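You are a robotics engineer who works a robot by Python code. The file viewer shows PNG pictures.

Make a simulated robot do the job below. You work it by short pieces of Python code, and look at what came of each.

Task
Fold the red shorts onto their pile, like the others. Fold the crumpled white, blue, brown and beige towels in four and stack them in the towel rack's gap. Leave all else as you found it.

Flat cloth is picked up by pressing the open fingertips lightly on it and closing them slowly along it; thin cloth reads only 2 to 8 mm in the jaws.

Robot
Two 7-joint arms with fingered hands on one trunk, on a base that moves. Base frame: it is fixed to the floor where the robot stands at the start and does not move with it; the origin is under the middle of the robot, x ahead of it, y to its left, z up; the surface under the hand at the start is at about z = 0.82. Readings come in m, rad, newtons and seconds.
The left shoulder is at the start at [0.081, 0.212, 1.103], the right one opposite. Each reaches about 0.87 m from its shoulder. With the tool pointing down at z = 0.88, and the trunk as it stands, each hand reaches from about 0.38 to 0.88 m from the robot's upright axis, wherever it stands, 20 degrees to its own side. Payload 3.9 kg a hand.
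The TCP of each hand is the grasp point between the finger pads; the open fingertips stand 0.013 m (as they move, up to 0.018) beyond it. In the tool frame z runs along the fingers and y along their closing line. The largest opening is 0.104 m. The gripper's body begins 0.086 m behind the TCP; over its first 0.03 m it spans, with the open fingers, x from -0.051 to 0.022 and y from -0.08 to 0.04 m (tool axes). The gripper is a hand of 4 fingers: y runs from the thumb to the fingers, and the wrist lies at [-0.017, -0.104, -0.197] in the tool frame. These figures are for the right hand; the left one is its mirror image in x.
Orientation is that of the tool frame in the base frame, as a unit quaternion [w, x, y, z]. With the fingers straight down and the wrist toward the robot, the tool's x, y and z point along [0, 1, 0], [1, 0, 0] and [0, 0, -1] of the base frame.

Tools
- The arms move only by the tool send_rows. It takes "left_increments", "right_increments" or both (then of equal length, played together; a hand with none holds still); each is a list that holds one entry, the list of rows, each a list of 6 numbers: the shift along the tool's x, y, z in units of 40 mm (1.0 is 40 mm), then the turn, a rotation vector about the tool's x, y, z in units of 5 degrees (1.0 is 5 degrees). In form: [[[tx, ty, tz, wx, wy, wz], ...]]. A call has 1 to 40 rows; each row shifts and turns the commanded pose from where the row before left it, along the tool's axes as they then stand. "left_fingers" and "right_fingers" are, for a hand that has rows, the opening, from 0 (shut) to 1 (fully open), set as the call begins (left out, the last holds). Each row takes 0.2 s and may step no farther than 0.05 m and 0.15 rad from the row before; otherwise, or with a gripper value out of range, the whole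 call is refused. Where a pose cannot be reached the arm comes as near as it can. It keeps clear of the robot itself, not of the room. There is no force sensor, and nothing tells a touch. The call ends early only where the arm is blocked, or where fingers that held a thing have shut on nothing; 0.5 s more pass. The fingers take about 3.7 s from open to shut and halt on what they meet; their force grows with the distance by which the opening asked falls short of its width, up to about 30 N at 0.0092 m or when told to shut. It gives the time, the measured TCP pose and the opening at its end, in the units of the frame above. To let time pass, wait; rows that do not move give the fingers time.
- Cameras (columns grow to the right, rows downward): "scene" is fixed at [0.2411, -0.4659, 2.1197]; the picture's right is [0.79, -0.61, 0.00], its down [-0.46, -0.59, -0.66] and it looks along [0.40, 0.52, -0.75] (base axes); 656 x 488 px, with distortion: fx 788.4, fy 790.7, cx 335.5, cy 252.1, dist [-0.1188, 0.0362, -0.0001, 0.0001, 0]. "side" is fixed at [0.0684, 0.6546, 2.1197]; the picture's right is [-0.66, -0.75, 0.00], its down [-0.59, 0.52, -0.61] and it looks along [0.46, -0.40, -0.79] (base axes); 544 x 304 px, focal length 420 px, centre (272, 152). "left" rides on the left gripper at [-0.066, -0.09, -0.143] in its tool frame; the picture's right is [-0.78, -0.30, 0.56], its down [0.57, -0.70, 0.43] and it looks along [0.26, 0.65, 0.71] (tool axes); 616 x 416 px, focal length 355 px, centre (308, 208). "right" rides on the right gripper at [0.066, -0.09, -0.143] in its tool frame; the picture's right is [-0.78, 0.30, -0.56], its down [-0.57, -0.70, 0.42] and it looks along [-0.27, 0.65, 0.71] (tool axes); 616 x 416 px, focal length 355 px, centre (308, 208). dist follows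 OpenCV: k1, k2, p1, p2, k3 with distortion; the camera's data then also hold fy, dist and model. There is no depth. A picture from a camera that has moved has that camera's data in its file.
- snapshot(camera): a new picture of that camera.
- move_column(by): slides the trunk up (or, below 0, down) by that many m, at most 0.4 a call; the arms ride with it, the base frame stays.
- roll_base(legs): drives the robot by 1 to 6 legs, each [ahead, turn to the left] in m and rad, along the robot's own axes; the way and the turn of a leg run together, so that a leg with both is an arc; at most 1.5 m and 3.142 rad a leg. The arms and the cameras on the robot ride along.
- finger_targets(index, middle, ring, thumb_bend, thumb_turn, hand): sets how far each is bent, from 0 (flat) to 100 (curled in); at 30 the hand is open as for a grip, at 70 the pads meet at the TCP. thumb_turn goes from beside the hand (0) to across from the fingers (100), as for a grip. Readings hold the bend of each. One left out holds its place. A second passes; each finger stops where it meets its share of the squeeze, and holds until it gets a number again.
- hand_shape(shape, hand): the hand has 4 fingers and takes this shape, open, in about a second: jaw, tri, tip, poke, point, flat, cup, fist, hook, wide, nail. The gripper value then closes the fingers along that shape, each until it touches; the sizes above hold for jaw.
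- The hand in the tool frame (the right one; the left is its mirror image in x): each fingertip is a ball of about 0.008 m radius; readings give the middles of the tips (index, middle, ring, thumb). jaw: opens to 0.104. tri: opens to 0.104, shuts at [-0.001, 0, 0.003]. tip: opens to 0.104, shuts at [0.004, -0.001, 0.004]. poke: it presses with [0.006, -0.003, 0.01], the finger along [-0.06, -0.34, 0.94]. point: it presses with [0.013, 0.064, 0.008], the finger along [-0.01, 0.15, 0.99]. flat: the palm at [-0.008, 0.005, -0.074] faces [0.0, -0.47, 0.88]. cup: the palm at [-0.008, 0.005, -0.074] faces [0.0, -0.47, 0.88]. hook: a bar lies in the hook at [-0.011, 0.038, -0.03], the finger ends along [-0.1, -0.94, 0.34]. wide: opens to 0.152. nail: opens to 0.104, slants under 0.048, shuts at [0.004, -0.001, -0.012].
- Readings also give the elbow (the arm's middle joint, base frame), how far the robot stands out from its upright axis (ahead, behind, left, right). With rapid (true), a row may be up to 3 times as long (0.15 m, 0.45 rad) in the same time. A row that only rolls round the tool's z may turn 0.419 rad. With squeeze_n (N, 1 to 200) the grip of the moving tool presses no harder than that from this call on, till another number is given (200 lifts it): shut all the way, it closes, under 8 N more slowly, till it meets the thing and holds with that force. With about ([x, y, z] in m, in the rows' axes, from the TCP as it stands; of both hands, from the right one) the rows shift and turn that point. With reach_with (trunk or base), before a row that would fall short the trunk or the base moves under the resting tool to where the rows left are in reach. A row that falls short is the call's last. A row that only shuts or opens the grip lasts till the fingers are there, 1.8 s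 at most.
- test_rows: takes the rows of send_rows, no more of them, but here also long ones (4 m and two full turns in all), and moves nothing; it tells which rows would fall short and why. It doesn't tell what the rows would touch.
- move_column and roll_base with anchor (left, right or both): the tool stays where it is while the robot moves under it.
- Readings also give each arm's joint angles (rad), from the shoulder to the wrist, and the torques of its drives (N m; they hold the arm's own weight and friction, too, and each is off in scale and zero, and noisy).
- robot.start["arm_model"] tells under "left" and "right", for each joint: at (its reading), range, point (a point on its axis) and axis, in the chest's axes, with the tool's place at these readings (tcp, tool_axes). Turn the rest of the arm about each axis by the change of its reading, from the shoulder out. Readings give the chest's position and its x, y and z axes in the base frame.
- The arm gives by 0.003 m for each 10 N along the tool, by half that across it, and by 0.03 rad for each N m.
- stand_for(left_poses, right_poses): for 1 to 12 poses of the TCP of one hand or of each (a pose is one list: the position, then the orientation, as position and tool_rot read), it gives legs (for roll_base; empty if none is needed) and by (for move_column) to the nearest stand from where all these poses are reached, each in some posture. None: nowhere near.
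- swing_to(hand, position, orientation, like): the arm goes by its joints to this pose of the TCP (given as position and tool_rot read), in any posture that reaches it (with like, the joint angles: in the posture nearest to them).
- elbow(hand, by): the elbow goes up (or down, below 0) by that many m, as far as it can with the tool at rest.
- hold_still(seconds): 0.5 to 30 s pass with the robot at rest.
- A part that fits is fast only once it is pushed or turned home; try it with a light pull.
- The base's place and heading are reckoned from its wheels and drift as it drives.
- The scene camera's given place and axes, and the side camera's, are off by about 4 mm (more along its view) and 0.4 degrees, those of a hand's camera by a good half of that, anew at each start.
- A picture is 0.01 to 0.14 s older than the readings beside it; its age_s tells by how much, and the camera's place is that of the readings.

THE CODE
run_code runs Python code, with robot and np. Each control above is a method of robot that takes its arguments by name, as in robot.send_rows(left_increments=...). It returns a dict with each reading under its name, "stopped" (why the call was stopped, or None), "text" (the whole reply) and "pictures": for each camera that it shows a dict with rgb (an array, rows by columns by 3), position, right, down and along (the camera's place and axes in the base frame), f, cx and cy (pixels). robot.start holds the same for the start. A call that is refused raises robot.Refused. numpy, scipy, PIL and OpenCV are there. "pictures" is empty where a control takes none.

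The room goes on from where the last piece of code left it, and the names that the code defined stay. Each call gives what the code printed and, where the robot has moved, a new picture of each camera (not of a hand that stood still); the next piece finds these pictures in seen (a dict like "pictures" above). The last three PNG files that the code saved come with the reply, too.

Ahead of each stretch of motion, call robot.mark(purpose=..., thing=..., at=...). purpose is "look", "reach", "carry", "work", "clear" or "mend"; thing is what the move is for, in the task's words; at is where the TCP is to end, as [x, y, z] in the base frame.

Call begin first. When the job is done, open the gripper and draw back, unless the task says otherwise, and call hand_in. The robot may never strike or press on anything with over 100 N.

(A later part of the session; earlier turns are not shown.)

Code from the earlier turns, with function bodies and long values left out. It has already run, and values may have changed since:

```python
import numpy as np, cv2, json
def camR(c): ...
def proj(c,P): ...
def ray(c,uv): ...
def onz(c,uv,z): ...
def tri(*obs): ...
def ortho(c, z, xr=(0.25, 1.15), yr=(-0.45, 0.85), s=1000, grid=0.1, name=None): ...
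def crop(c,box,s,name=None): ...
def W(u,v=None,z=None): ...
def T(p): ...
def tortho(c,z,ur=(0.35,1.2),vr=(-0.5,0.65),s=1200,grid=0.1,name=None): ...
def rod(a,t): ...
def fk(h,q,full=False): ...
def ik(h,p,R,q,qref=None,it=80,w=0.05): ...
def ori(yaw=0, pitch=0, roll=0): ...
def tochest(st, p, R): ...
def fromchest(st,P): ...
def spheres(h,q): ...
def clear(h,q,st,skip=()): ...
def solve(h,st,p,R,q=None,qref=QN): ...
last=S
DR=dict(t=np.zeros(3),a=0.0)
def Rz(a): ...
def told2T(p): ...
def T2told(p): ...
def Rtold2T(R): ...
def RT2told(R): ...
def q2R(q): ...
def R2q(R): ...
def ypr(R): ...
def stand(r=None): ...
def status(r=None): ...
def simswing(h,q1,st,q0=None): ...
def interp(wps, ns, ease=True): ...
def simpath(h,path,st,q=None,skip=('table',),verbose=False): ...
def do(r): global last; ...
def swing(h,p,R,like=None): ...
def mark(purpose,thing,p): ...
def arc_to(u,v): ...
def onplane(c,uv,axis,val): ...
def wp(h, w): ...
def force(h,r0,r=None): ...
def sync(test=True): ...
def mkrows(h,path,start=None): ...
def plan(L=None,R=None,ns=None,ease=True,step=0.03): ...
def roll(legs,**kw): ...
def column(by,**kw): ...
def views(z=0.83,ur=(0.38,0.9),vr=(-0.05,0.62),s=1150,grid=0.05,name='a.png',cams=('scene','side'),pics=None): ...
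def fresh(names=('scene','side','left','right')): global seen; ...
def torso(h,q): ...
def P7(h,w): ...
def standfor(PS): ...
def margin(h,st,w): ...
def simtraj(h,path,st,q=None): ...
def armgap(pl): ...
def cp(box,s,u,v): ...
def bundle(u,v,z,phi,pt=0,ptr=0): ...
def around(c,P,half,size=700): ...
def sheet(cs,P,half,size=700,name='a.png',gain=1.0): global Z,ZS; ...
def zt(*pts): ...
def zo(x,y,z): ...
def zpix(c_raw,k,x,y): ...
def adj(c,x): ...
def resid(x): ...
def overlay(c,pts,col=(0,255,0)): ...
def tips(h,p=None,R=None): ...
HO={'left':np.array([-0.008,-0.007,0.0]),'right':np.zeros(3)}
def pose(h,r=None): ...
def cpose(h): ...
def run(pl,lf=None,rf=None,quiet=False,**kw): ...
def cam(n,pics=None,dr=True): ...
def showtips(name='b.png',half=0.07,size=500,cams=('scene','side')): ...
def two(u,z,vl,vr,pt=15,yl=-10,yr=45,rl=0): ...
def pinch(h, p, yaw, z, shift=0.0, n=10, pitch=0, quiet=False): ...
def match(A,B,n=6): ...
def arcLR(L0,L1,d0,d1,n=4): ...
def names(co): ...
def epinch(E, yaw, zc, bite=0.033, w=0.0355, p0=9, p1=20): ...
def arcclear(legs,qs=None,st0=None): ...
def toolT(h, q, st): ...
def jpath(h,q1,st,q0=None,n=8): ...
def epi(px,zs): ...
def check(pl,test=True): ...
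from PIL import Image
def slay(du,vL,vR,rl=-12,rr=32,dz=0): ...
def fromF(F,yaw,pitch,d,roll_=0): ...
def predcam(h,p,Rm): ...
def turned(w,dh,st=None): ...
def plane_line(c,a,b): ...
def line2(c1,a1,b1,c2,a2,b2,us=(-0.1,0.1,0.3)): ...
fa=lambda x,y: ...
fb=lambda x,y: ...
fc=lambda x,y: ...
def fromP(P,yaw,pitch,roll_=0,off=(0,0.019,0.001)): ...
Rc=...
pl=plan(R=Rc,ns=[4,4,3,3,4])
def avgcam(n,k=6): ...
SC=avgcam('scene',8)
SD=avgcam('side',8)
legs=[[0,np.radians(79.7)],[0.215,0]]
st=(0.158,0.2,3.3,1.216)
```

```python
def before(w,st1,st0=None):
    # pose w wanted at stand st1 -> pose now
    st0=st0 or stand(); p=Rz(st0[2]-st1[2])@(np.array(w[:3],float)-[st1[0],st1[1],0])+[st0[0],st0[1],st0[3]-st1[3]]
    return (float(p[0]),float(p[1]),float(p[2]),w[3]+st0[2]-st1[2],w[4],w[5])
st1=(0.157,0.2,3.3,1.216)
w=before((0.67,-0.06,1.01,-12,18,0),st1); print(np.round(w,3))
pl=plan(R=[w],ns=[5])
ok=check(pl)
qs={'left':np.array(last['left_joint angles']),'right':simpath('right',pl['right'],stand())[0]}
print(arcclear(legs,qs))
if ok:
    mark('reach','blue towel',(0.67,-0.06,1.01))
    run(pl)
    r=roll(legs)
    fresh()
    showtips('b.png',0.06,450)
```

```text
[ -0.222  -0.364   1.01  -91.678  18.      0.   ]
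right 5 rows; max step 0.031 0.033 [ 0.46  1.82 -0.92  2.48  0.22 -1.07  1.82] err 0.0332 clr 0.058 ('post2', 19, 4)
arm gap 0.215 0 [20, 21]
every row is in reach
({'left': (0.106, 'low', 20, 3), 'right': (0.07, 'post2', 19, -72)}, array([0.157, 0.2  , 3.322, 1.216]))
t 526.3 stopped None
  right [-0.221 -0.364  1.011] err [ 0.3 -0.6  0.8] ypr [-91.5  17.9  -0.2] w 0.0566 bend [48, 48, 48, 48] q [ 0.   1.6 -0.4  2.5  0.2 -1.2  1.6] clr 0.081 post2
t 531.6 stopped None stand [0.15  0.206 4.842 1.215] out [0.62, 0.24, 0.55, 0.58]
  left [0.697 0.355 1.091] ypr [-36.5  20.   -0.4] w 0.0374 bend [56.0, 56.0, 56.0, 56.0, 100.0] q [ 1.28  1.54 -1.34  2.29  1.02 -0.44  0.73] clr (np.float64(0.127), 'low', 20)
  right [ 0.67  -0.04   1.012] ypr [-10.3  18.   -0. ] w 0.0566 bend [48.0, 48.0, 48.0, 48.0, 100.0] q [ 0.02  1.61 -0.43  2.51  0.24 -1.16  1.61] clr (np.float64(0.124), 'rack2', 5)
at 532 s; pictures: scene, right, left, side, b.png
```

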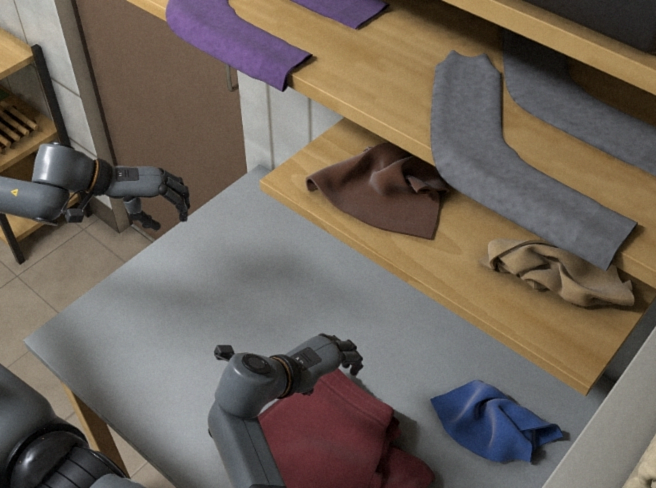

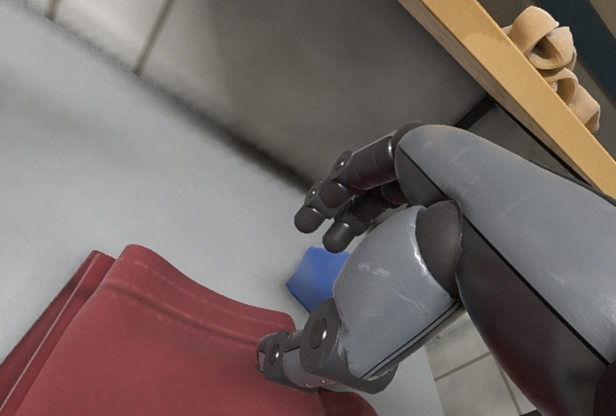

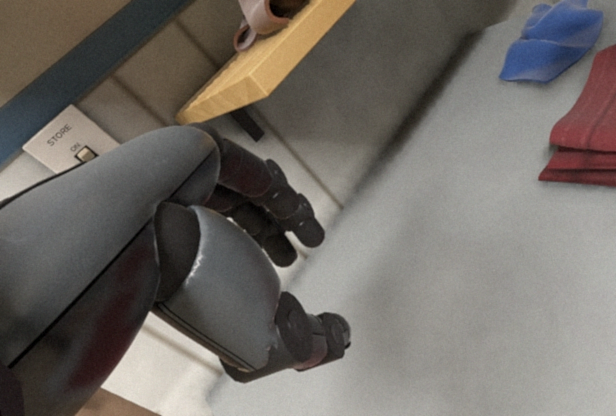

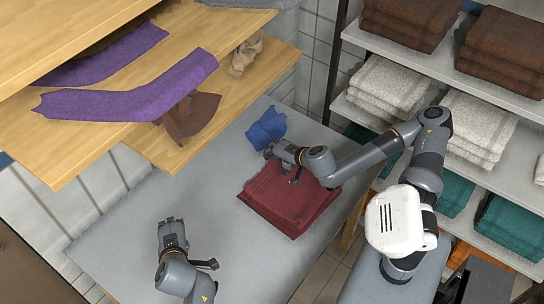

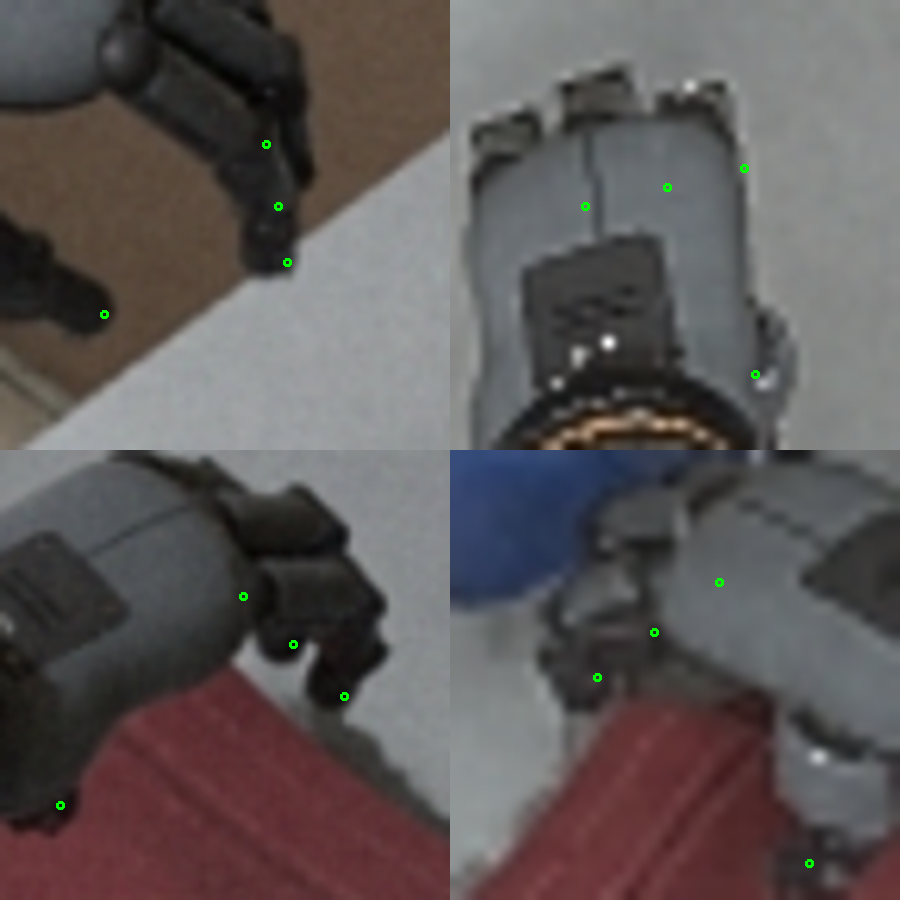

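```python
print(DR,HO)
L1=np.array([0.845,-0.147,0.828])
sheet([cam('left'),cam('right')],L1,0.06,500,'a.png',1.6)
```

```text
{'t': array([0.003, 0.009, 0.   ]), 'a': 0.0} {'left': array([-0.008, -0.007,  0.   ]), 'right': array([0., 0., 0.])}
at 532 s; pictures: a.png
```

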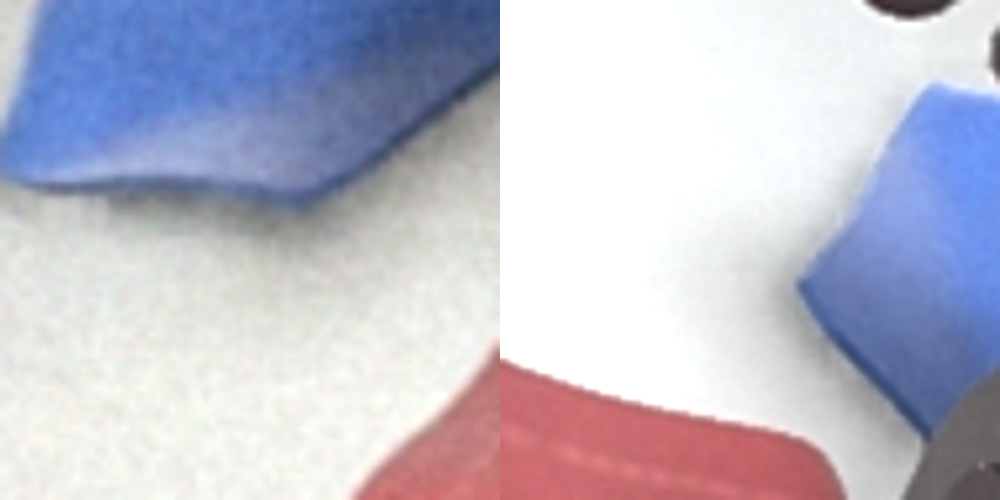

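```python
OB=[('left',L1,ray(Z[0],(303,203))),('right',L1,ray(Z[1],(298,286)))]
print([zo(303,203,0.828),zo(798,286,0.828)])
sheet([SC,SD,cam('left'),cam('right')],np.array([0.825,0.25,1.15]),0.05,450,'a.png',1.0); ZA=Z
sheet([SC,SD,cam('left'),cam('right')],np.array([0.78,0.05,0.84]),0.06,450,'b.png',1.3); ZB=Z
```

```text
[array([ 0.843, -0.167,  0.828]), array([ 0.843, -0.16 ,  0.828])]
at 532 s; pictures: a.png, b.png
```

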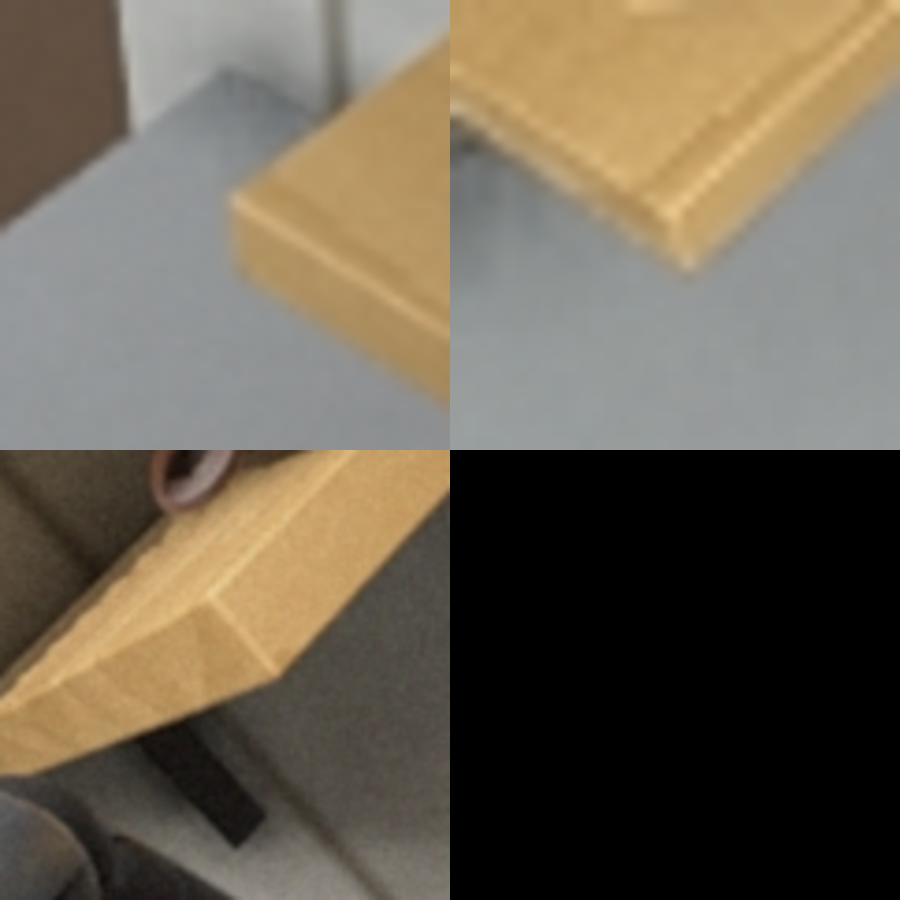

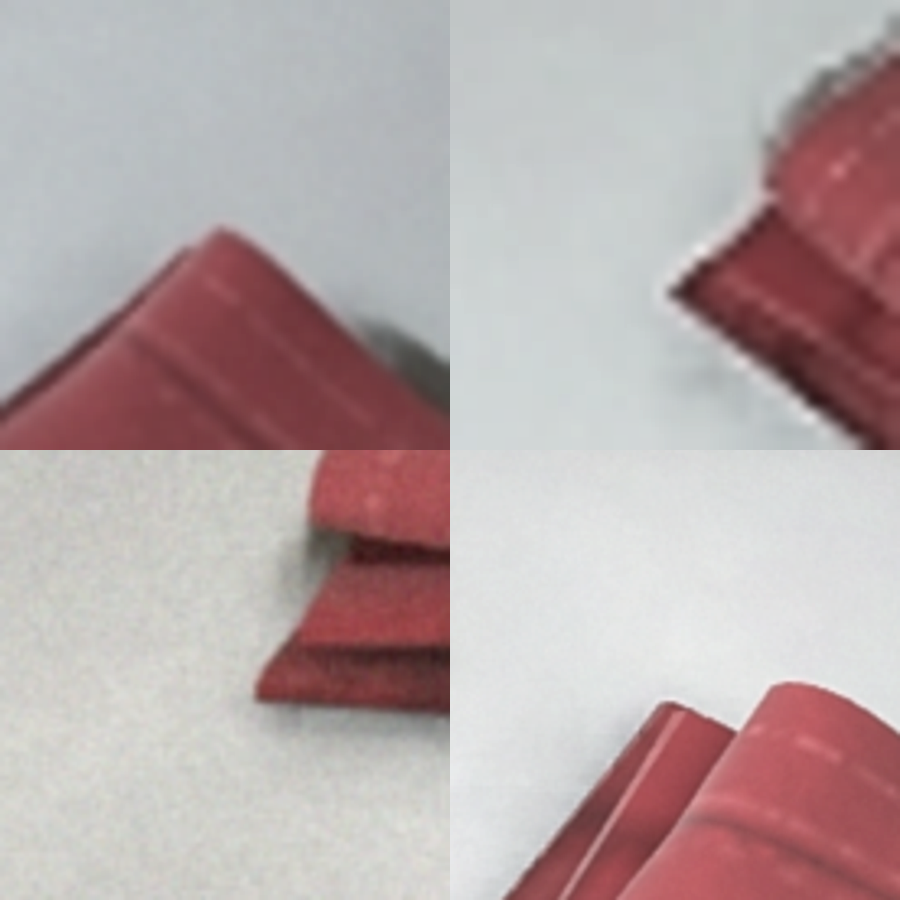

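```python
from scipy.optimize import least_squares
ZS=450
Z=ZA; ST=zt((236,200),(676,212))[0]; SB=zt((236,268),(690,272))[0]; print(ST,SB)
Z=ZB; PC=zo(668,292,0.827); print(PC)
LM={'shelf_top':ST,'shelf_bot':SB,'pile':PC}
OB=OB[:2]+[('left',ST,ray(ZA[2],(211,147))),('left',SB,ray(ZA[2],(277,227))),('left',PC,ray(ZB[2],(257,245))),('right',PC,ray(ZB[3],(210,255)))]
def fitDR(OB,apply=False):
    c0=np.array([stand()[0],stand()[1],0]); org={h:cam(h)['position'] for h in set(o[0] for o in OB)}
    def res(x):
        out=[]
        for h,P,d in OB:
            o=c0+Rz(x[2])@(org[h]-c0)+[x[0],x[1],0]; dd=Rz(x[2])@(d/np.linalg.norm(d)); e=(P-o)-dd*((P-o)@dd); out+=list(e)
        return np.r_[out,x[2]*0.003,x[0]*0.1,x[1]*0.1]
    s=least_squares(res,[0,0,0]); print('fit',s.x.round(4),'before',np.linalg.norm(res(np.zeros(3))[:-3].reshape(-1,3),axis=1).round(4),'after',(s.fun[:-3].reshape(-1,3)*1000).round(0).tolist())
    if apply:
        x=s.x; DR['t']=c0+Rz(x[2])@(DR['t']-c0)+[x[0],x[1],0]; DR['a']=DR['a']+x[2]; print(DR)
    return s.x
fitDR(OB)
```

```text
[0.826 0.25  1.159] [0.826 0.252 1.138]
[0.781 0.058 0.827]
fit [-0.002  0.003  0.829] before [0.014 0.012 0.011 0.012 0.012 0.008] after [[1.0, 3.0, -3.0], [-1.0, -1.0, -0.0], [-1.0, -0.0, -5.0], [-0.0, 0.0, -4.0], [1.0, 2.0, -1.0], [0.0, -4.0, -0.0]]
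at 532 s; pictures: none, as the robot has not moved
```

```python
fitDR(OB,True)
R_=[(0.78,-0.24,0.97,-14,15,0),(0.85,-0.33,0.915,-15,12,0)]
pl=plan(R=R_,ns=[8,6])
if check(pl):
    mark('reach','blue towel',R_[-1][:3])
    run(pl)
    fresh()
    sheet([cam('scene'),cam('side'),cam('left'),cam('right')],np.array([0.86,-0.33,0.85]),0.09,600,'a.png',1.6)
```

```text
fit [-0.002  0.003  0.829] before [0.014 0.012 0.011 0.012 0.012 0.008] after [[1.0, 3.0, -3.0], [-1.0, -1.0, -0.0], [-1.0, -0.0, -5.0], [-0.0, 0.0, -4.0], [1.0, 2.0, -1.0], [0.0, -4.0, -0.0]]
{'t': array([0.004, 0.01 , 0.   ]), 'a': np.float64(0.8292956955744821)}
right 14 rows; max step 0.036 0.014 [ 0.46  1.35 -0.72  1.31  0.88 -0.52  0.77] err 0.0002 clr 0.059 ('low', 18, 8)
arm gap 0.304 0 [20, 21]
every row is in reach
t 534.8 stopped None
  right [ 0.85  -0.331  0.915] err [-0.5 -0.7 -0.4] ypr [-15.   11.9   0.4] w 0.0566 bend [48, 48, 48, 48] q [ 0.4  1.3 -0.7  1.3  0.9 -0.5  0.8] clr 0.07 low
at 535 s; pictures: scene, right, side, a.png
```

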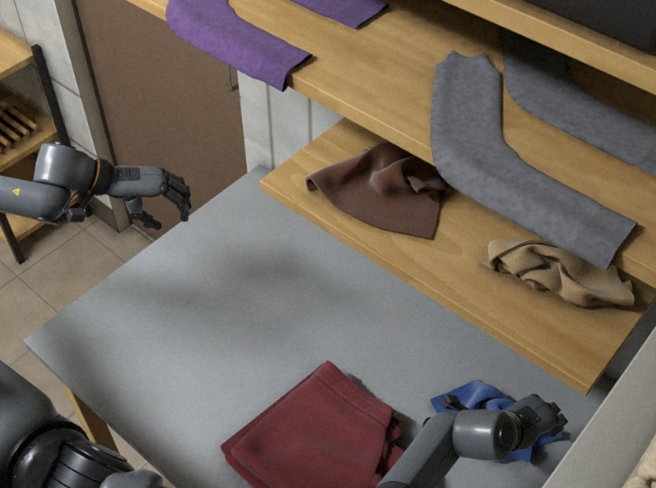

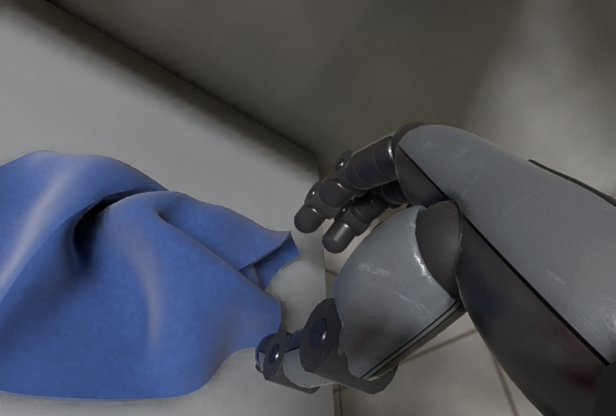

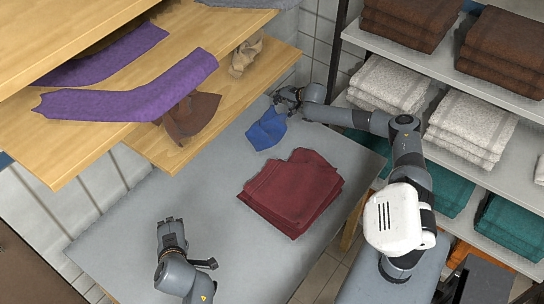

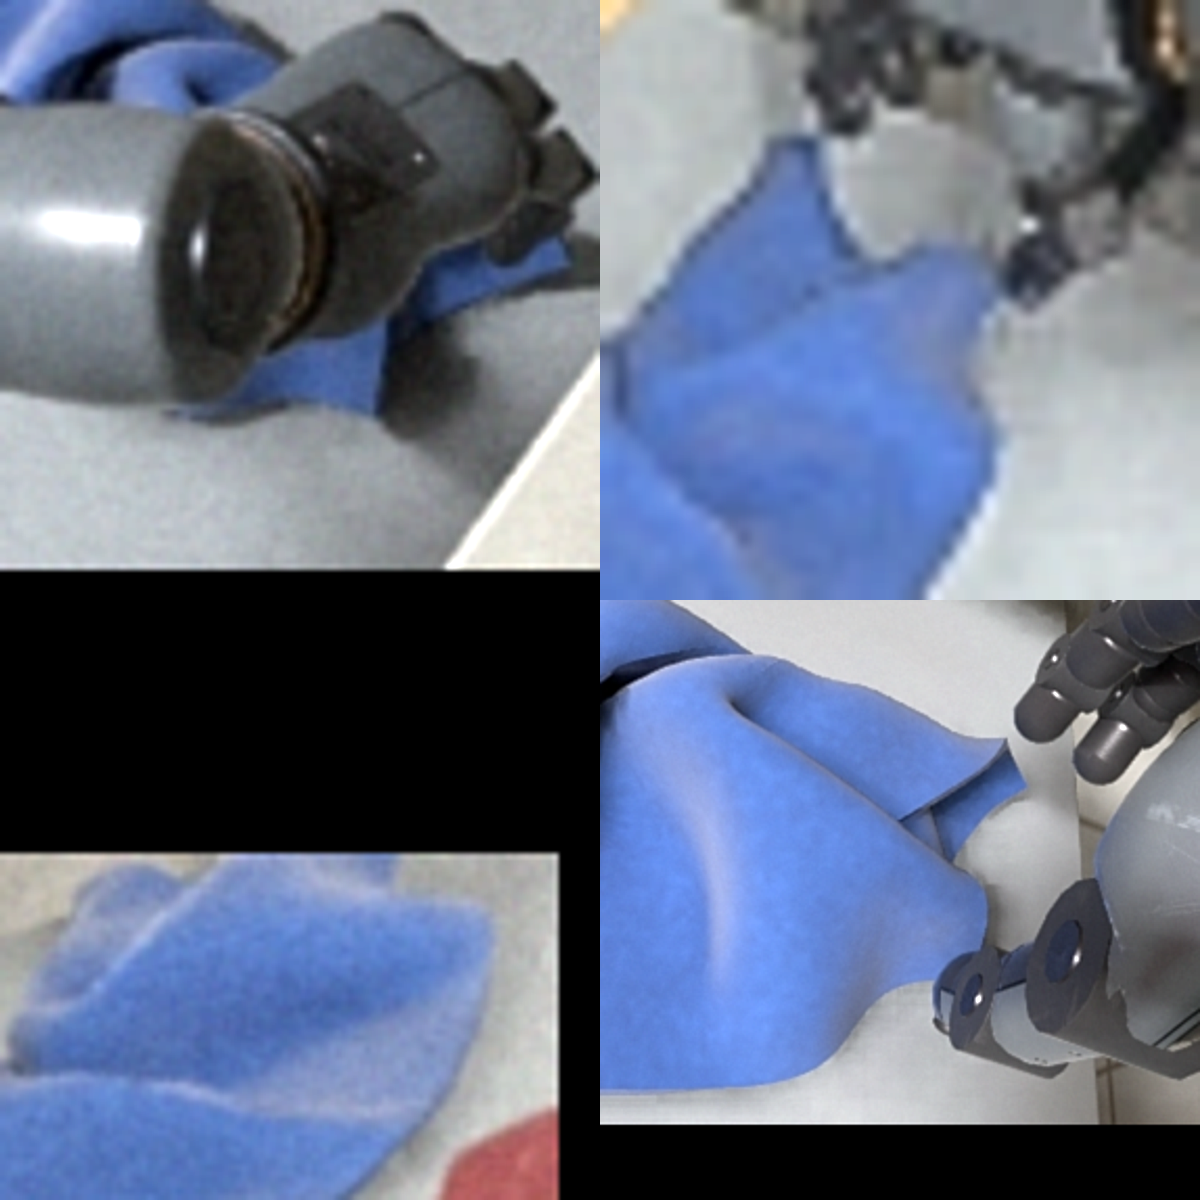

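```python
print(zt((985,900),(935,247)), zt((905,820),(870,265)))
pl=plan(R=[(0.858,-0.331,0.88,-14,10,0),(0.858,-0.331,0.849,-14,8,0)],ns=[3,4])
if check(pl):
    run(pl)
    ws,ns=pinch('right',(0.858,-0.331),-14,0.849,shift=0.007,n=11,pitch=8)
    mark('work','blue towel',ws[-1][:3])
    run(plan(R=ws,ns=ns,ease=False),rf=0.0)
    fresh(['right','side'])
    sheet([cam('side'),cam('right')],np.array([0.86,-0.33,0.85]),0.08,600,'a.png',1.6)
```

```text
(array([ 0.884, -0.375,  0.826]), array([0., 0.])) (array([ 0.864, -0.311,  0.885]), array([0.001, 0.001]))
right 7 rows; max step 0.014 0.015 [ 0.54  1.18 -0.79  1.08  0.99 -0.49  0.57] err 0.0001 clr 0.069 ('low', 15, 0)
arm gap 0.331 0 [0, 0]
every row is in reach
t 536.5 stopped None
  right [ 0.857 -0.332  0.849] err [-0.7 -1.2 -0.3] ypr [-13.9   8.1   0.2] w 0.0566 bend [48, 48, 48, 48] q [ 0.5  1.2 -0.8  1.1  1.  -0.5  0.6] clr 0.086 post
t 541.8 stopped None
  right [ 0.864 -0.333  0.849] err [-0.7 -0.4 -0.2] ypr [-13.9   7.9  -0.2] w 0.0 bend [70, 70, 71, 69] q [ 0.6  1.2 -0.8  1.   1.  -0.5  0.5] clr 0.083 low
at 542 s; pictures: scene, right, side, a.png
```

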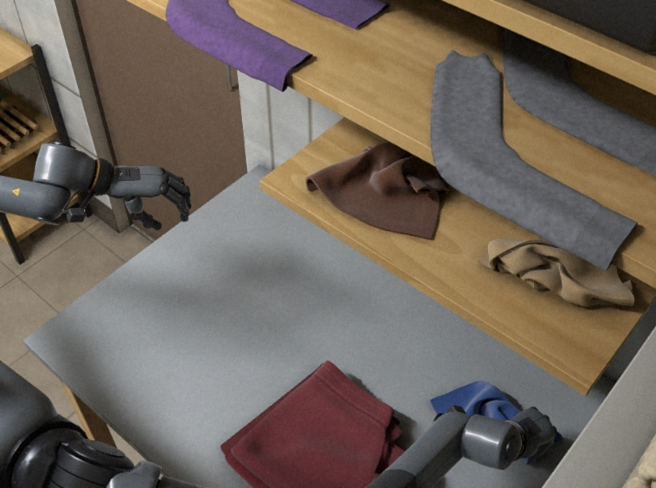

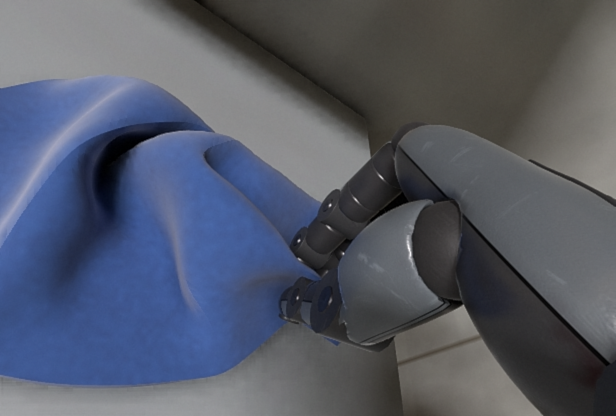

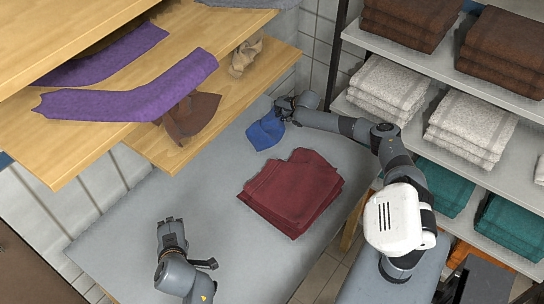

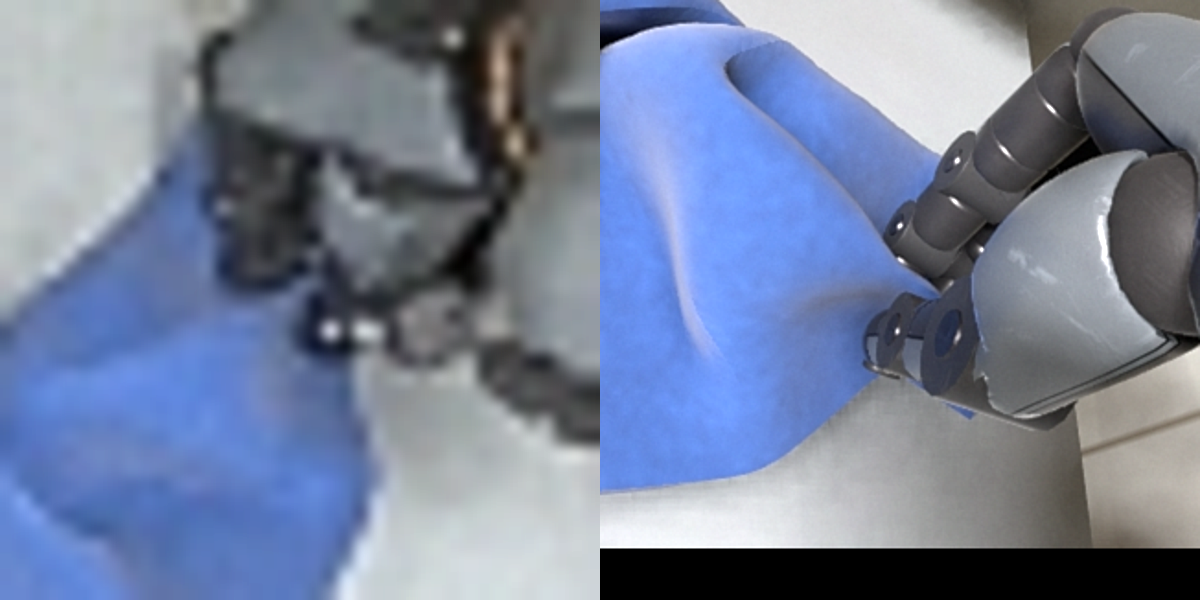

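```python
R_=[(0.85,-0.333,0.91,-12,10,0),(0.79,-0.33,1.0,-8,14,0),(0.75,-0.32,1.11,-2,20,0),(0.735,-0.29,1.22,5,24,0)]
pl=plan(R=R_,ns=[4,5,5,6])
if check(pl):
    mark('carry','blue towel',R_[-1][:3])
    run(pl)
    fresh()
    sheet([cam('scene'),cam('side'),cam('left'),cam('right')],np.array([0.735,-0.28,1.06]),0.2,600,'a.png',1.4)
```

```text
right 20 rows; max step 0.025 0.032 [ 0.22  2.54 -0.85  1.83  0.8   0.41  1.49] err 0.003 clr 0.017 ('low', 20, 10)
arm gap 0.331 0 [0, 0]
every row is in reach
t 546.3 stopped None
  right [ 0.735 -0.29   1.219] err [-0.5 -0.2 -0.6] ypr [ 4.9 23.7  0.3] w 0.0 bend [70, 70, 71, 69] q [ 0.2  2.6 -0.8  1.8  0.8  0.4  1.5] clr 0.117 sock
at 547 s; pictures: scene, right, side, a.png
```

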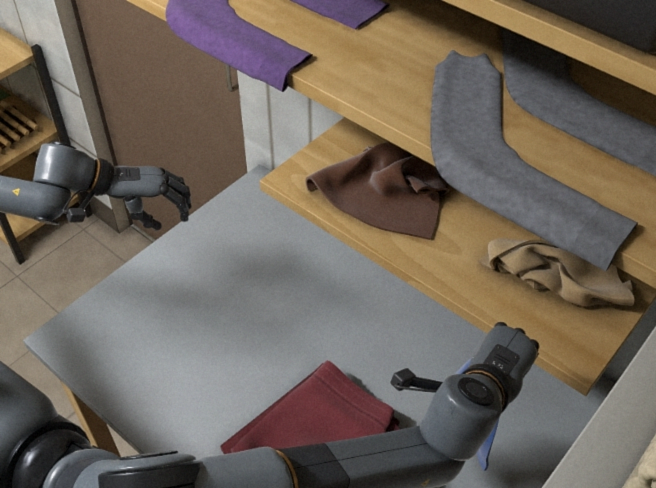

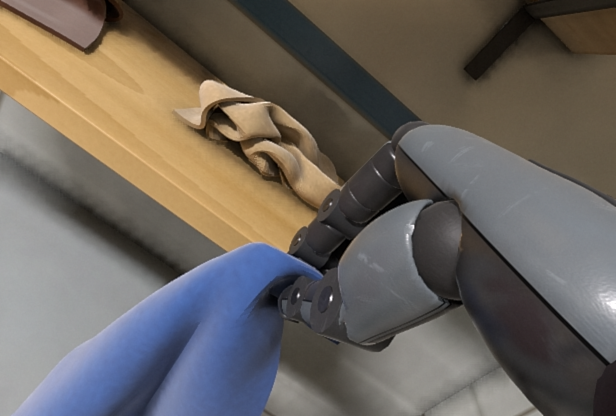

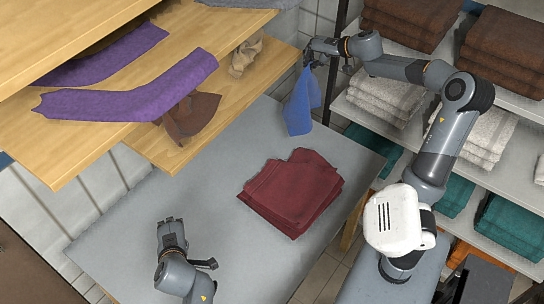

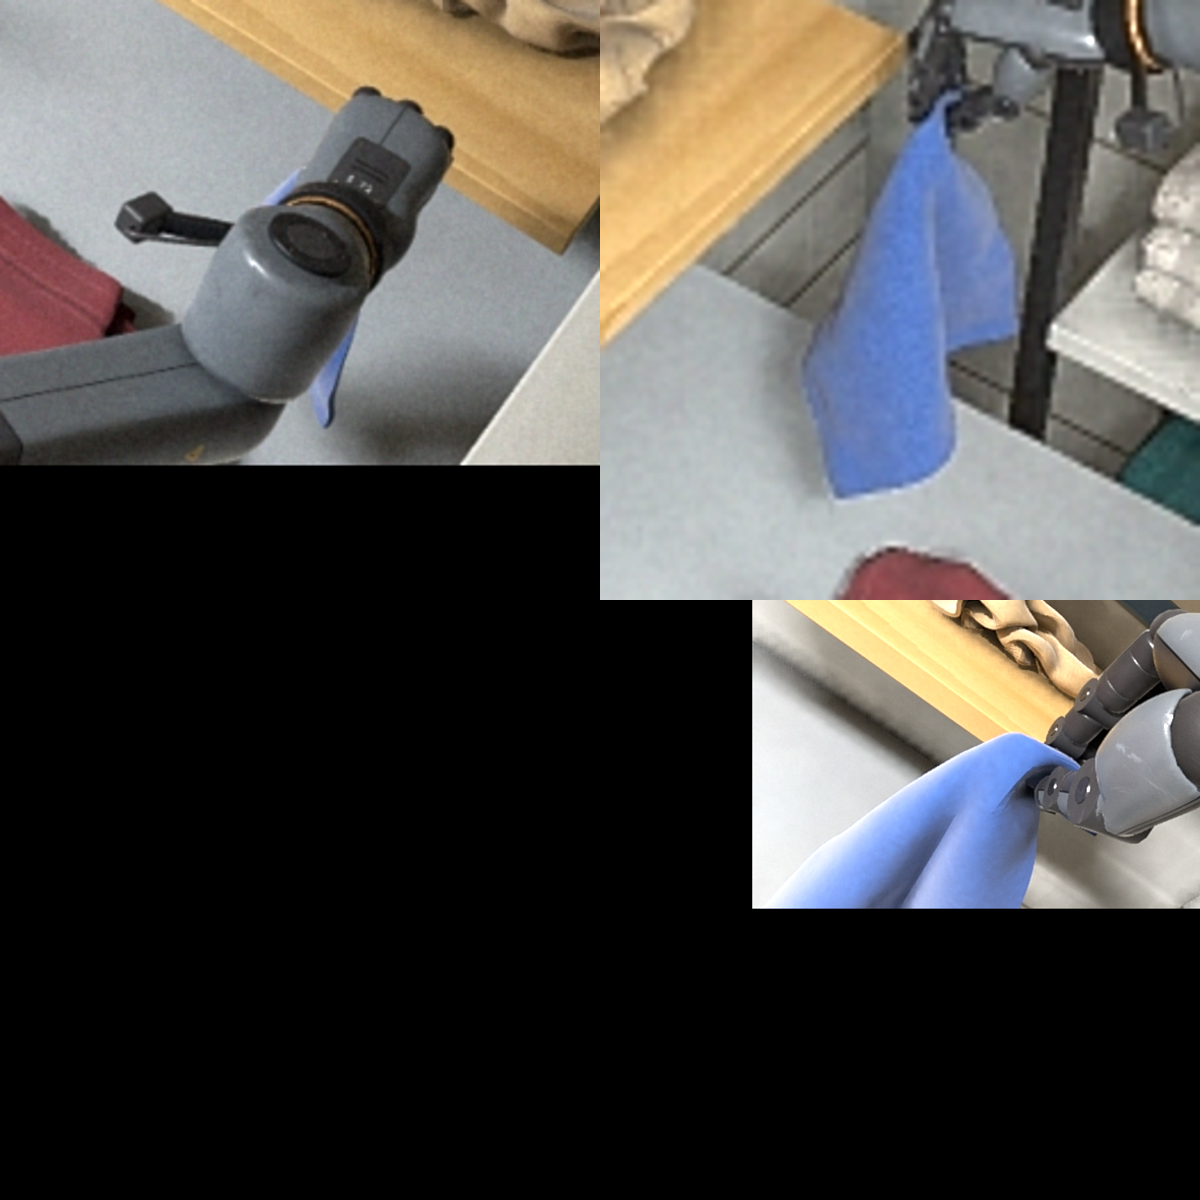

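```python
PB_beige=cam('right')
_check1=check
def check(pl,test=True,minclr=0.012):
    ok=_check1(pl,test); st=stand()
    for h,path in pl.items():
        w=simpath(h,path,st)[2]
        if w[0]<minclr: print('CLEARANCE',h,w); return False
    return ok
print(last['right_elbow'],told2T(np.array(last['right_elbow'])))
print(arcclear([[-0.21,0]]))
s=stand(); print(s)
st2=(s[0]-0.21*np.cos(np.radians(s[2])),s[1]-0.21*np.sin(np.radians(s[2])),s[2],s[3])
p0=pose('right')[0]+[st2[0]-s[0],st2[1]-s[1],0]
for cz in (1.216,1.27,1.316):
  for yaw in (0,40):
    stx=st2[:3]+(cz,)
    path=interp([(p0,pose('right')[1]),wp('right',(0.56,-0.05,1.23,yaw/2,15,0)),wp('right',(0.59,0.22,1.20,yaw,8,0))],[10,10])
    q0,e=solve('right',stx,p0,pose('right')[1],q=np.array(last['right_joint angles']),qref=None)
    print(cz,yaw,simpath('right',path,stx,q=q0))
```

```text
[0.2799, -0.1409, 1.446] [ 0.251 -0.183  1.446]
({'left': (0.142, 'low', 20, 6), 'right': (0.101, 'rack2', 13, 6)}, array([-0.058,  0.188,  5.658,  1.216]))
(np.float64(0.1511995154765131), np.float64(0.20897639588082004), np.float64(5.658476932567438), np.float64(1.2161))
1.216 0 (array([-0.302,  2.536,  0.103,  1.853,  0.394,  0.159,  2.972]), np.float64(0.3138), (np.float64(0.111), 'rack2', 13, 0))
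1.216 40 (array([-0.986,  2.536,  1.105,  1.313, -0.804,  0.675,  2.972]), np.float64(0.1426), (np.float64(0.108), 'rack2', 13, 0))
1.27 0 (array([-1.122,  2.536,  1.365,  1.797,  1.212, -1.111,  1.555]), np.float64(0.1884), (np.float64(0.124), 'sock', 20, 19))
1.27 40 (array([-1.02 ,  2.536,  1.031,  1.386, -0.804,  0.541,  2.972]), np.float64(0.1464), (np.float64(0.122), 'rack2', 13, 0))
1.316 0 (array([ 1.274,  0.751, -1.071,  1.825,  0.706, -1.534,  1.355]), np.float64(0.0001), (np.float64(0.134), 'rack2', 17, 0))
1.316 40 (array([-1.056,  2.536,  0.97 ,  1.432, -0.803,  0.426,  2.972]), np.float64(0.1576), (np.float64(0.125), 'sock', 18, 19))
at 547 s; pictures: none, as the robot has not moved
```

```python
def selfmotion(h,q,st,n=60,step=0.06,sign=-1,verbose=5):
    P,Rm=fk(h,q)[:2]; out=[]; prev=None
    for i in range(n):
        J=np.zeros((6,7)); P0_,R0_,pts,ax=fk(h,q,True)
        for k in range(7): J[:3,k]=np.cross(ax[k],P0_-pts[k]); J[3:,k]=ax[k]
        nv=np.linalg.svd(J)[2][-1]
        if prev is None:
            dz=fk(h,q+1e-3*nv,True)[2][3][2]-pts[3][2]; nv=nv*np.sign(dz)*sign
        elif nv@prev<0: nv=-nv
        prev=nv; q,e=ik(h,P,Rm,q+step*nv,None,it=20)
        el=fromchest(st,fk(h,q,True)[2][3][None])[0]
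        out.append(q.copy())
        if i%verbose==0: print(i,q.round(2),round(e,4),el.round(2),clear(h,q,st))
    return out
o=selfmotion('right',np.array(last['right_joint angles']),st2,n=70)
```

```text
0 [ 0.22  2.54 -0.85  1.83  0.78  0.42  1.51] 0.0001 [ 0.04 -0.21  1.44] (np.float64(0.098), 'rack2', 13)
5 [ 0.33  2.47 -0.9   1.8   0.56  0.39  1.66] 0.0001 [ 0.03 -0.23  1.43] (np.float64(0.091), 'rack2', 13)
10 [ 0.44  2.42 -0.95  1.77  0.35  0.39  1.82] 0.0001 [ 0.02 -0.24  1.41] (np.float64(0.084), 'rack2', 13)
15 [ 0.55  2.37 -1.01  1.73  0.13  0.4   1.97] 0.0001 [ 0.02 -0.25  1.4 ] (np.float64(0.077), 'rack2', 13)
20 [ 0.69  2.32 -1.08  1.7  -0.07  0.42  2.12] 0.0001 [ 0.02 -0.26  1.38] (np.float64(0.073), 'rack2', 13)
25 [ 0.84  2.28 -1.17  1.67 -0.26  0.45  2.25] 0.0001 [ 0.01 -0.27  1.37] (np.float64(0.07), 'rack2', 13)
30 [ 1.02  2.24 -1.28  1.64 -0.43  0.49  2.37] 0.0001 [ 0.01 -0.28  1.35] (np.float64(0.069), 'rack2', 13)
35 [ 1.22  2.22 -1.41  1.62 -0.58  0.53  2.46] 0.0001 [ 0.01 -0.29  1.34] (np.float64(0.069), 'rack2', 13)
40 [ 1.43  2.21 -1.55  1.61 -0.71  0.57  2.54] 0.0001 [ 0.01 -0.29  1.33] (np.float64(0.07), 'rack2', 13)
45 [ 1.64  2.2  -1.71  1.59 -0.83  0.61  2.6 ] 0.0001 [ 0.02 -0.3   1.31] (np.float64(0.071), 'rack2', 13)
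50 [ 1.86  2.21 -1.86  1.57 -0.95  0.66  2.65] 0.0001 [ 0.02 -0.3   1.3 ] (np.float64(0.071), 'rack2', 13)
55 [ 2.09  2.22 -2.01  1.56 -1.05  0.71  2.69] 0.0001 [ 0.02 -0.3   1.28] (np.float64(0.072), 'rack2', 13)
60 [ 2.31  2.25 -2.15  1.54 -1.17  0.77  2.73] 0.0002 [ 0.03 -0.3   1.27] (np.float64(0.073), 'rack2', 13)
65 [ 2.54  2.3  -2.28  1.52 -1.29  0.85  2.76] 0.0 [ 0.03 -0.31  1.24] (np.float64(0.073), 'rack2', 12)
at 547 s; pictures: none, as the robot has not moved
```

```python
stx=st2[:3]+(1.266,)
q0=np.array(last['right_joint angles'])
for yaw in (10,40):
    q1,e=solve('right',stx,np.array([0.59,0.22,1.20]),ori(yaw,10,0)); print(yaw,q1.round(2),e)
    jpath('right',q1,stx,q0,10)
```

```text
10 [ 0.94  0.17 -0.4   1.73  0.15 -1.76  0.61] 3.5677759692515876e-05
0.0 [ 0.525 -0.31   1.27 ] [ 5. 24.  0.] (np.float64(0.128), 'rack2', 13)
0.1 [ 0.56  -0.304  1.225] [ 4. 26. -0.] (np.float64(0.115), 'rack2', 13)
0.2 [ 0.597 -0.28   1.188] [ 4. 28. -1.] (np.float64(0.135), 'rack2', 14)
0.3 [ 0.632 -0.241  1.161] [ 3. 29. -1.] (np.float64(0.144), 'rack2', 5)
0.4 [ 0.662 -0.19   1.145] [ 3. 30. -2.] (np.float64(0.124), 'rack2', 5)
0.5 [ 0.684 -0.129  1.139] [ 2. 29. -1.] (np.float64(0.131), 'low', 19)
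0.6 [ 0.696 -0.062  1.141] [ 1. 28. -1.] (np.float64(0.12), 'low', 19)
0.7 [0.693 0.009 1.15 ] [ 1. 26. -0.] (np.float64(0.123), 'low', 19)
0.8 [0.676 0.081 1.163] [ 3. 22.  0.] (np.float64(0.139), 'low', 19)
0.9 [0.642 0.153 1.181] [ 5. 16.  0.] (np.float64(0.17), 'low', 19)
1.0 [0.59 0.22 1.2 ] [10. 10.  0.] (np.float64(0.182), 'sock', 18)
40 [ 0.93  0.3  -0.3   1.76  0.63 -1.6   0.21] 3.4814844343526014e-05
0.0 [ 0.525 -0.31   1.27 ] [ 5. 24.  0.] (np.float64(0.128), 'rack2', 13)
0.1 [ 0.562 -0.301  1.235] [ 5. 27. -0.] (np.float64(0.119), 'rack2', 13)
0.2 [ 0.597 -0.277  1.205] [ 5. 29. -1.] (np.float64(0.138), 'rack2', 14)
0.3 [ 0.63  -0.24   1.182] [ 6. 30. -1.] (np.float64(0.151), 'rack2', 5)
0.4 [ 0.658 -0.192  1.166] [ 6. 30. -1.] (np.float64(0.127), 'rack2', 5)
0.5 [ 0.677 -0.133  1.157] [ 8. 28. -1.] (np.float64(0.132), 'rack2', 5)
0.6 [ 0.687 -0.067  1.154] [10. 26. -1.] (np.float64(0.128), 'low', 19)
0.7 [0.684 0.005 1.158] [15. 23. -0.] (np.float64(0.126), 'low', 19)
0.8 [0.667 0.079 1.168] [21. 19. -0.] (np.float64(0.138), 'low', 19)
0.9 [0.636 0.152 1.182] [30. 14. -0.] (np.float64(0.165), 'low', 19)
1.0 [0.59 0.22 1.2 ] [40. 10. -0.] (np.float64(0.175), 'sock', 18)
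at 547 s; pictures: none, as the robot has not moved
```

```python
mark('carry','blue towel',(0.59,0.22,1.24))
r=roll([[-0.20,0]])
column(0.10)
pl=plan(L=[(0.58,0.50,1.08,-32,5,-55)],ns=[11])
if check(pl):
    mark('reach','blue towel',(0.58,0.50,1.08))
    run(pl,lf=0.42)
st=stand()
q1,e=solve('right',st,np.array([0.59,0.22,1.24]),ori(25,10,0)); print(q1.round(2),e)
jpath('right',q1,st,None,8)
fresh(); print(last['right_width'])
```

```text
t 549.3 stopped None stand [-0.05   0.188  5.408  1.216] out [0.63, 0.24, 0.55, 0.61]
  left [0.495 0.342 1.089] ypr [-35.9  20.   -0.5] w 0.0374 bend [56.0, 56.0, 56.0, 56.0, 100.0] q [ 1.28  1.54 -1.34  2.29  1.02 -0.44  0.73] clr (np.float64(0.293), 'low', 19)
  right [ 0.531 -0.314  1.219] ypr [ 4.7 23.8  0.2] w 0.0 bend [70.0, 70.0, 71.0, 69.0, 100.0] q [ 0.2   2.55 -0.84  1.83  0.83  0.42  1.47] clr (np.float64(0.099), 'rack2', 13)
t 551.3 stopped None stand [-0.05   0.188  5.408  1.315] out [0.63, 0.24, 0.55, 0.61]
  left [0.495 0.342 1.189] ypr [-35.9  19.9  -0.6] w 0.0374 bend [56.0, 56.0, 56.0, 56.0, 100.0] q [ 1.28  1.54 -1.34  2.29  1.02 -0.44  0.73] clr (np.float64(0.25), 'sock', 19)
  right [ 0.531 -0.315  1.318] ypr [ 4.7 24.   0.2] w 0.0 bend [70.0, 70.0, 71.0, 69.0, 100.0] q [ 0.2   2.55 -0.84  1.83  0.83  0.42  1.47] clr (np.float64(0.109), 'rack3', 15)
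left 11 rows; max step 0.025 0.115 [ 1.11  0.61 -0.13  0.36  1.69 -1.68 -0.54] err 0.0037 clr 0.214 ('sock', 13, 7)
arm gap 0.332 2 [0, 0]
left hand would fall short: row 11 (row 11: the arm is stretched; short by 0.008 m and 0.035 rad; the last pose is in reach with the trunk moved by -0.1 m; with reach_with the robot looks for a place from which the rows are in reach)
[ 0.89  0.24 -0.37  1.8   0.37 -1.67  0.43] 3.0351050177191908e-05
0.0 [ 0.531 -0.315  1.318] [ 5. 24.  0.] (np.float64(0.109), 'rack3', 15)
0.12 [ 0.573 -0.299  1.264] [ 5. 26. -0.] (np.float64(0.138), 'rack2', 13)
0.25 [ 0.616 -0.259  1.221] [ 5. 28. -1.] (np.float64(0.165), 'rack2', 13)
0.38 [ 0.653 -0.198  1.194] [ 5. 28. -1.] (np.float64(0.148), 'rack2', 5)
0.5 [ 0.679 -0.123  1.182] [ 6. 28. -1.] (np.float64(0.138), 'rack2', 5)
0.62 [ 0.688 -0.038  1.183] [ 8. 25. -1.] (np.float64(0.143), 'low', 19)
0.75 [0.678 0.051 1.195] [11. 21. -1.] (np.float64(0.153), 'sock', 18)
0.88 [0.646 0.139 1.215] [17. 16. -0.] (np.float64(0.143), 'sock', 18)
1.0 [0.59 0.22 1.24] [25. 10.  0.] (np.float64(0.15), 'sock', 18)
0.0
at 552 s; pictures: scene, right, left, side
```

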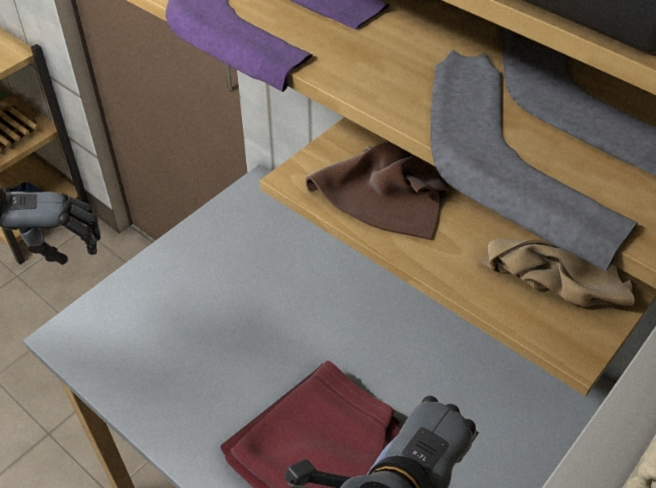

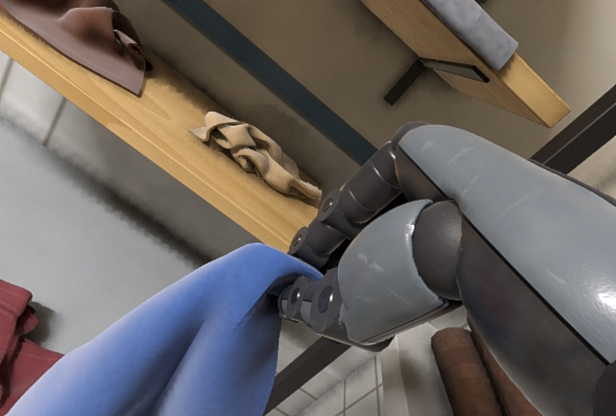

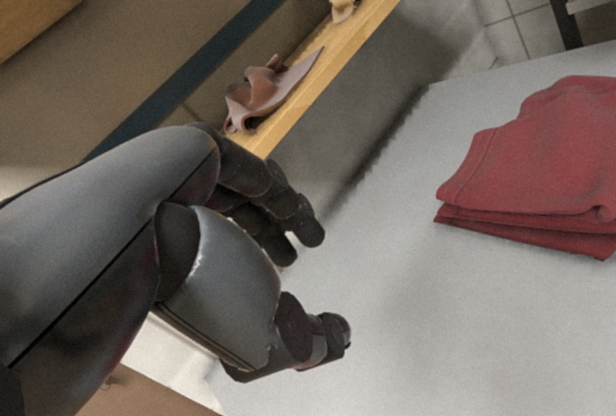

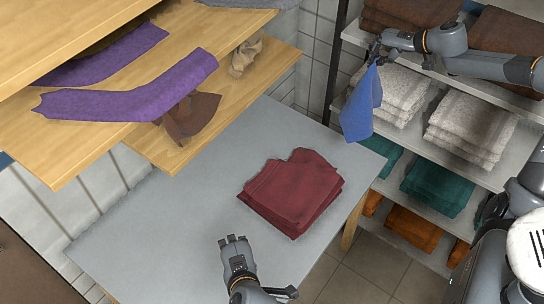

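```python
pl=plan(L=[(0.53,0.45,1.10,-28,5,-48)],ns=[10])
if check(pl):
    mark('reach','blue towel',(0.53,0.45,1.10))
    run(pl,lf=0.42)
    tgt=np.array([0.57,0.19,1.24])
    q1,e=solve('right',stand(),tgt,ori(25,10,0)); print(q1.round(2),e)
    mark('carry','blue towel',tgt)
    try:
        r=swing('right',tgt,ori(25,10,0),like=q1); sync(); status()
    except robot.Refused as ex: print('refused',ex)
    fresh()
    sheet([cam('scene'),cam('side'),cam('left'),cam('right')],np.array([0.58,0.21,1.08]),0.2,650,'a.png',1.4)
```

```text
left 10 rows; max step 0.019 0.110 [ 1.07  1.24 -1.14  1.36  2.64 -1.   -0.41] err 0.0002 clr 0.244 ('sock', 13, 8)
arm gap 0.332 3 [0, 0]
every row is in reach
t 557.8 stopped None
  left [0.53  0.45  1.099] err [ 0.1 -0.2 -0.8] ypr [-28.    5.  -47.9] w 0.0421 bend [54, 54, 53, 55] q [ 1.   1.2 -1.   1.3  2.5 -1.  -0.4] clr 0.241 sock
[ 0.82  0.3  -0.34  1.93  0.41 -1.71  0.43] 3.252042055913583e-05
refused it found no way there; nothing moved
at 558 s; pictures: scene, left, side, a.png
```

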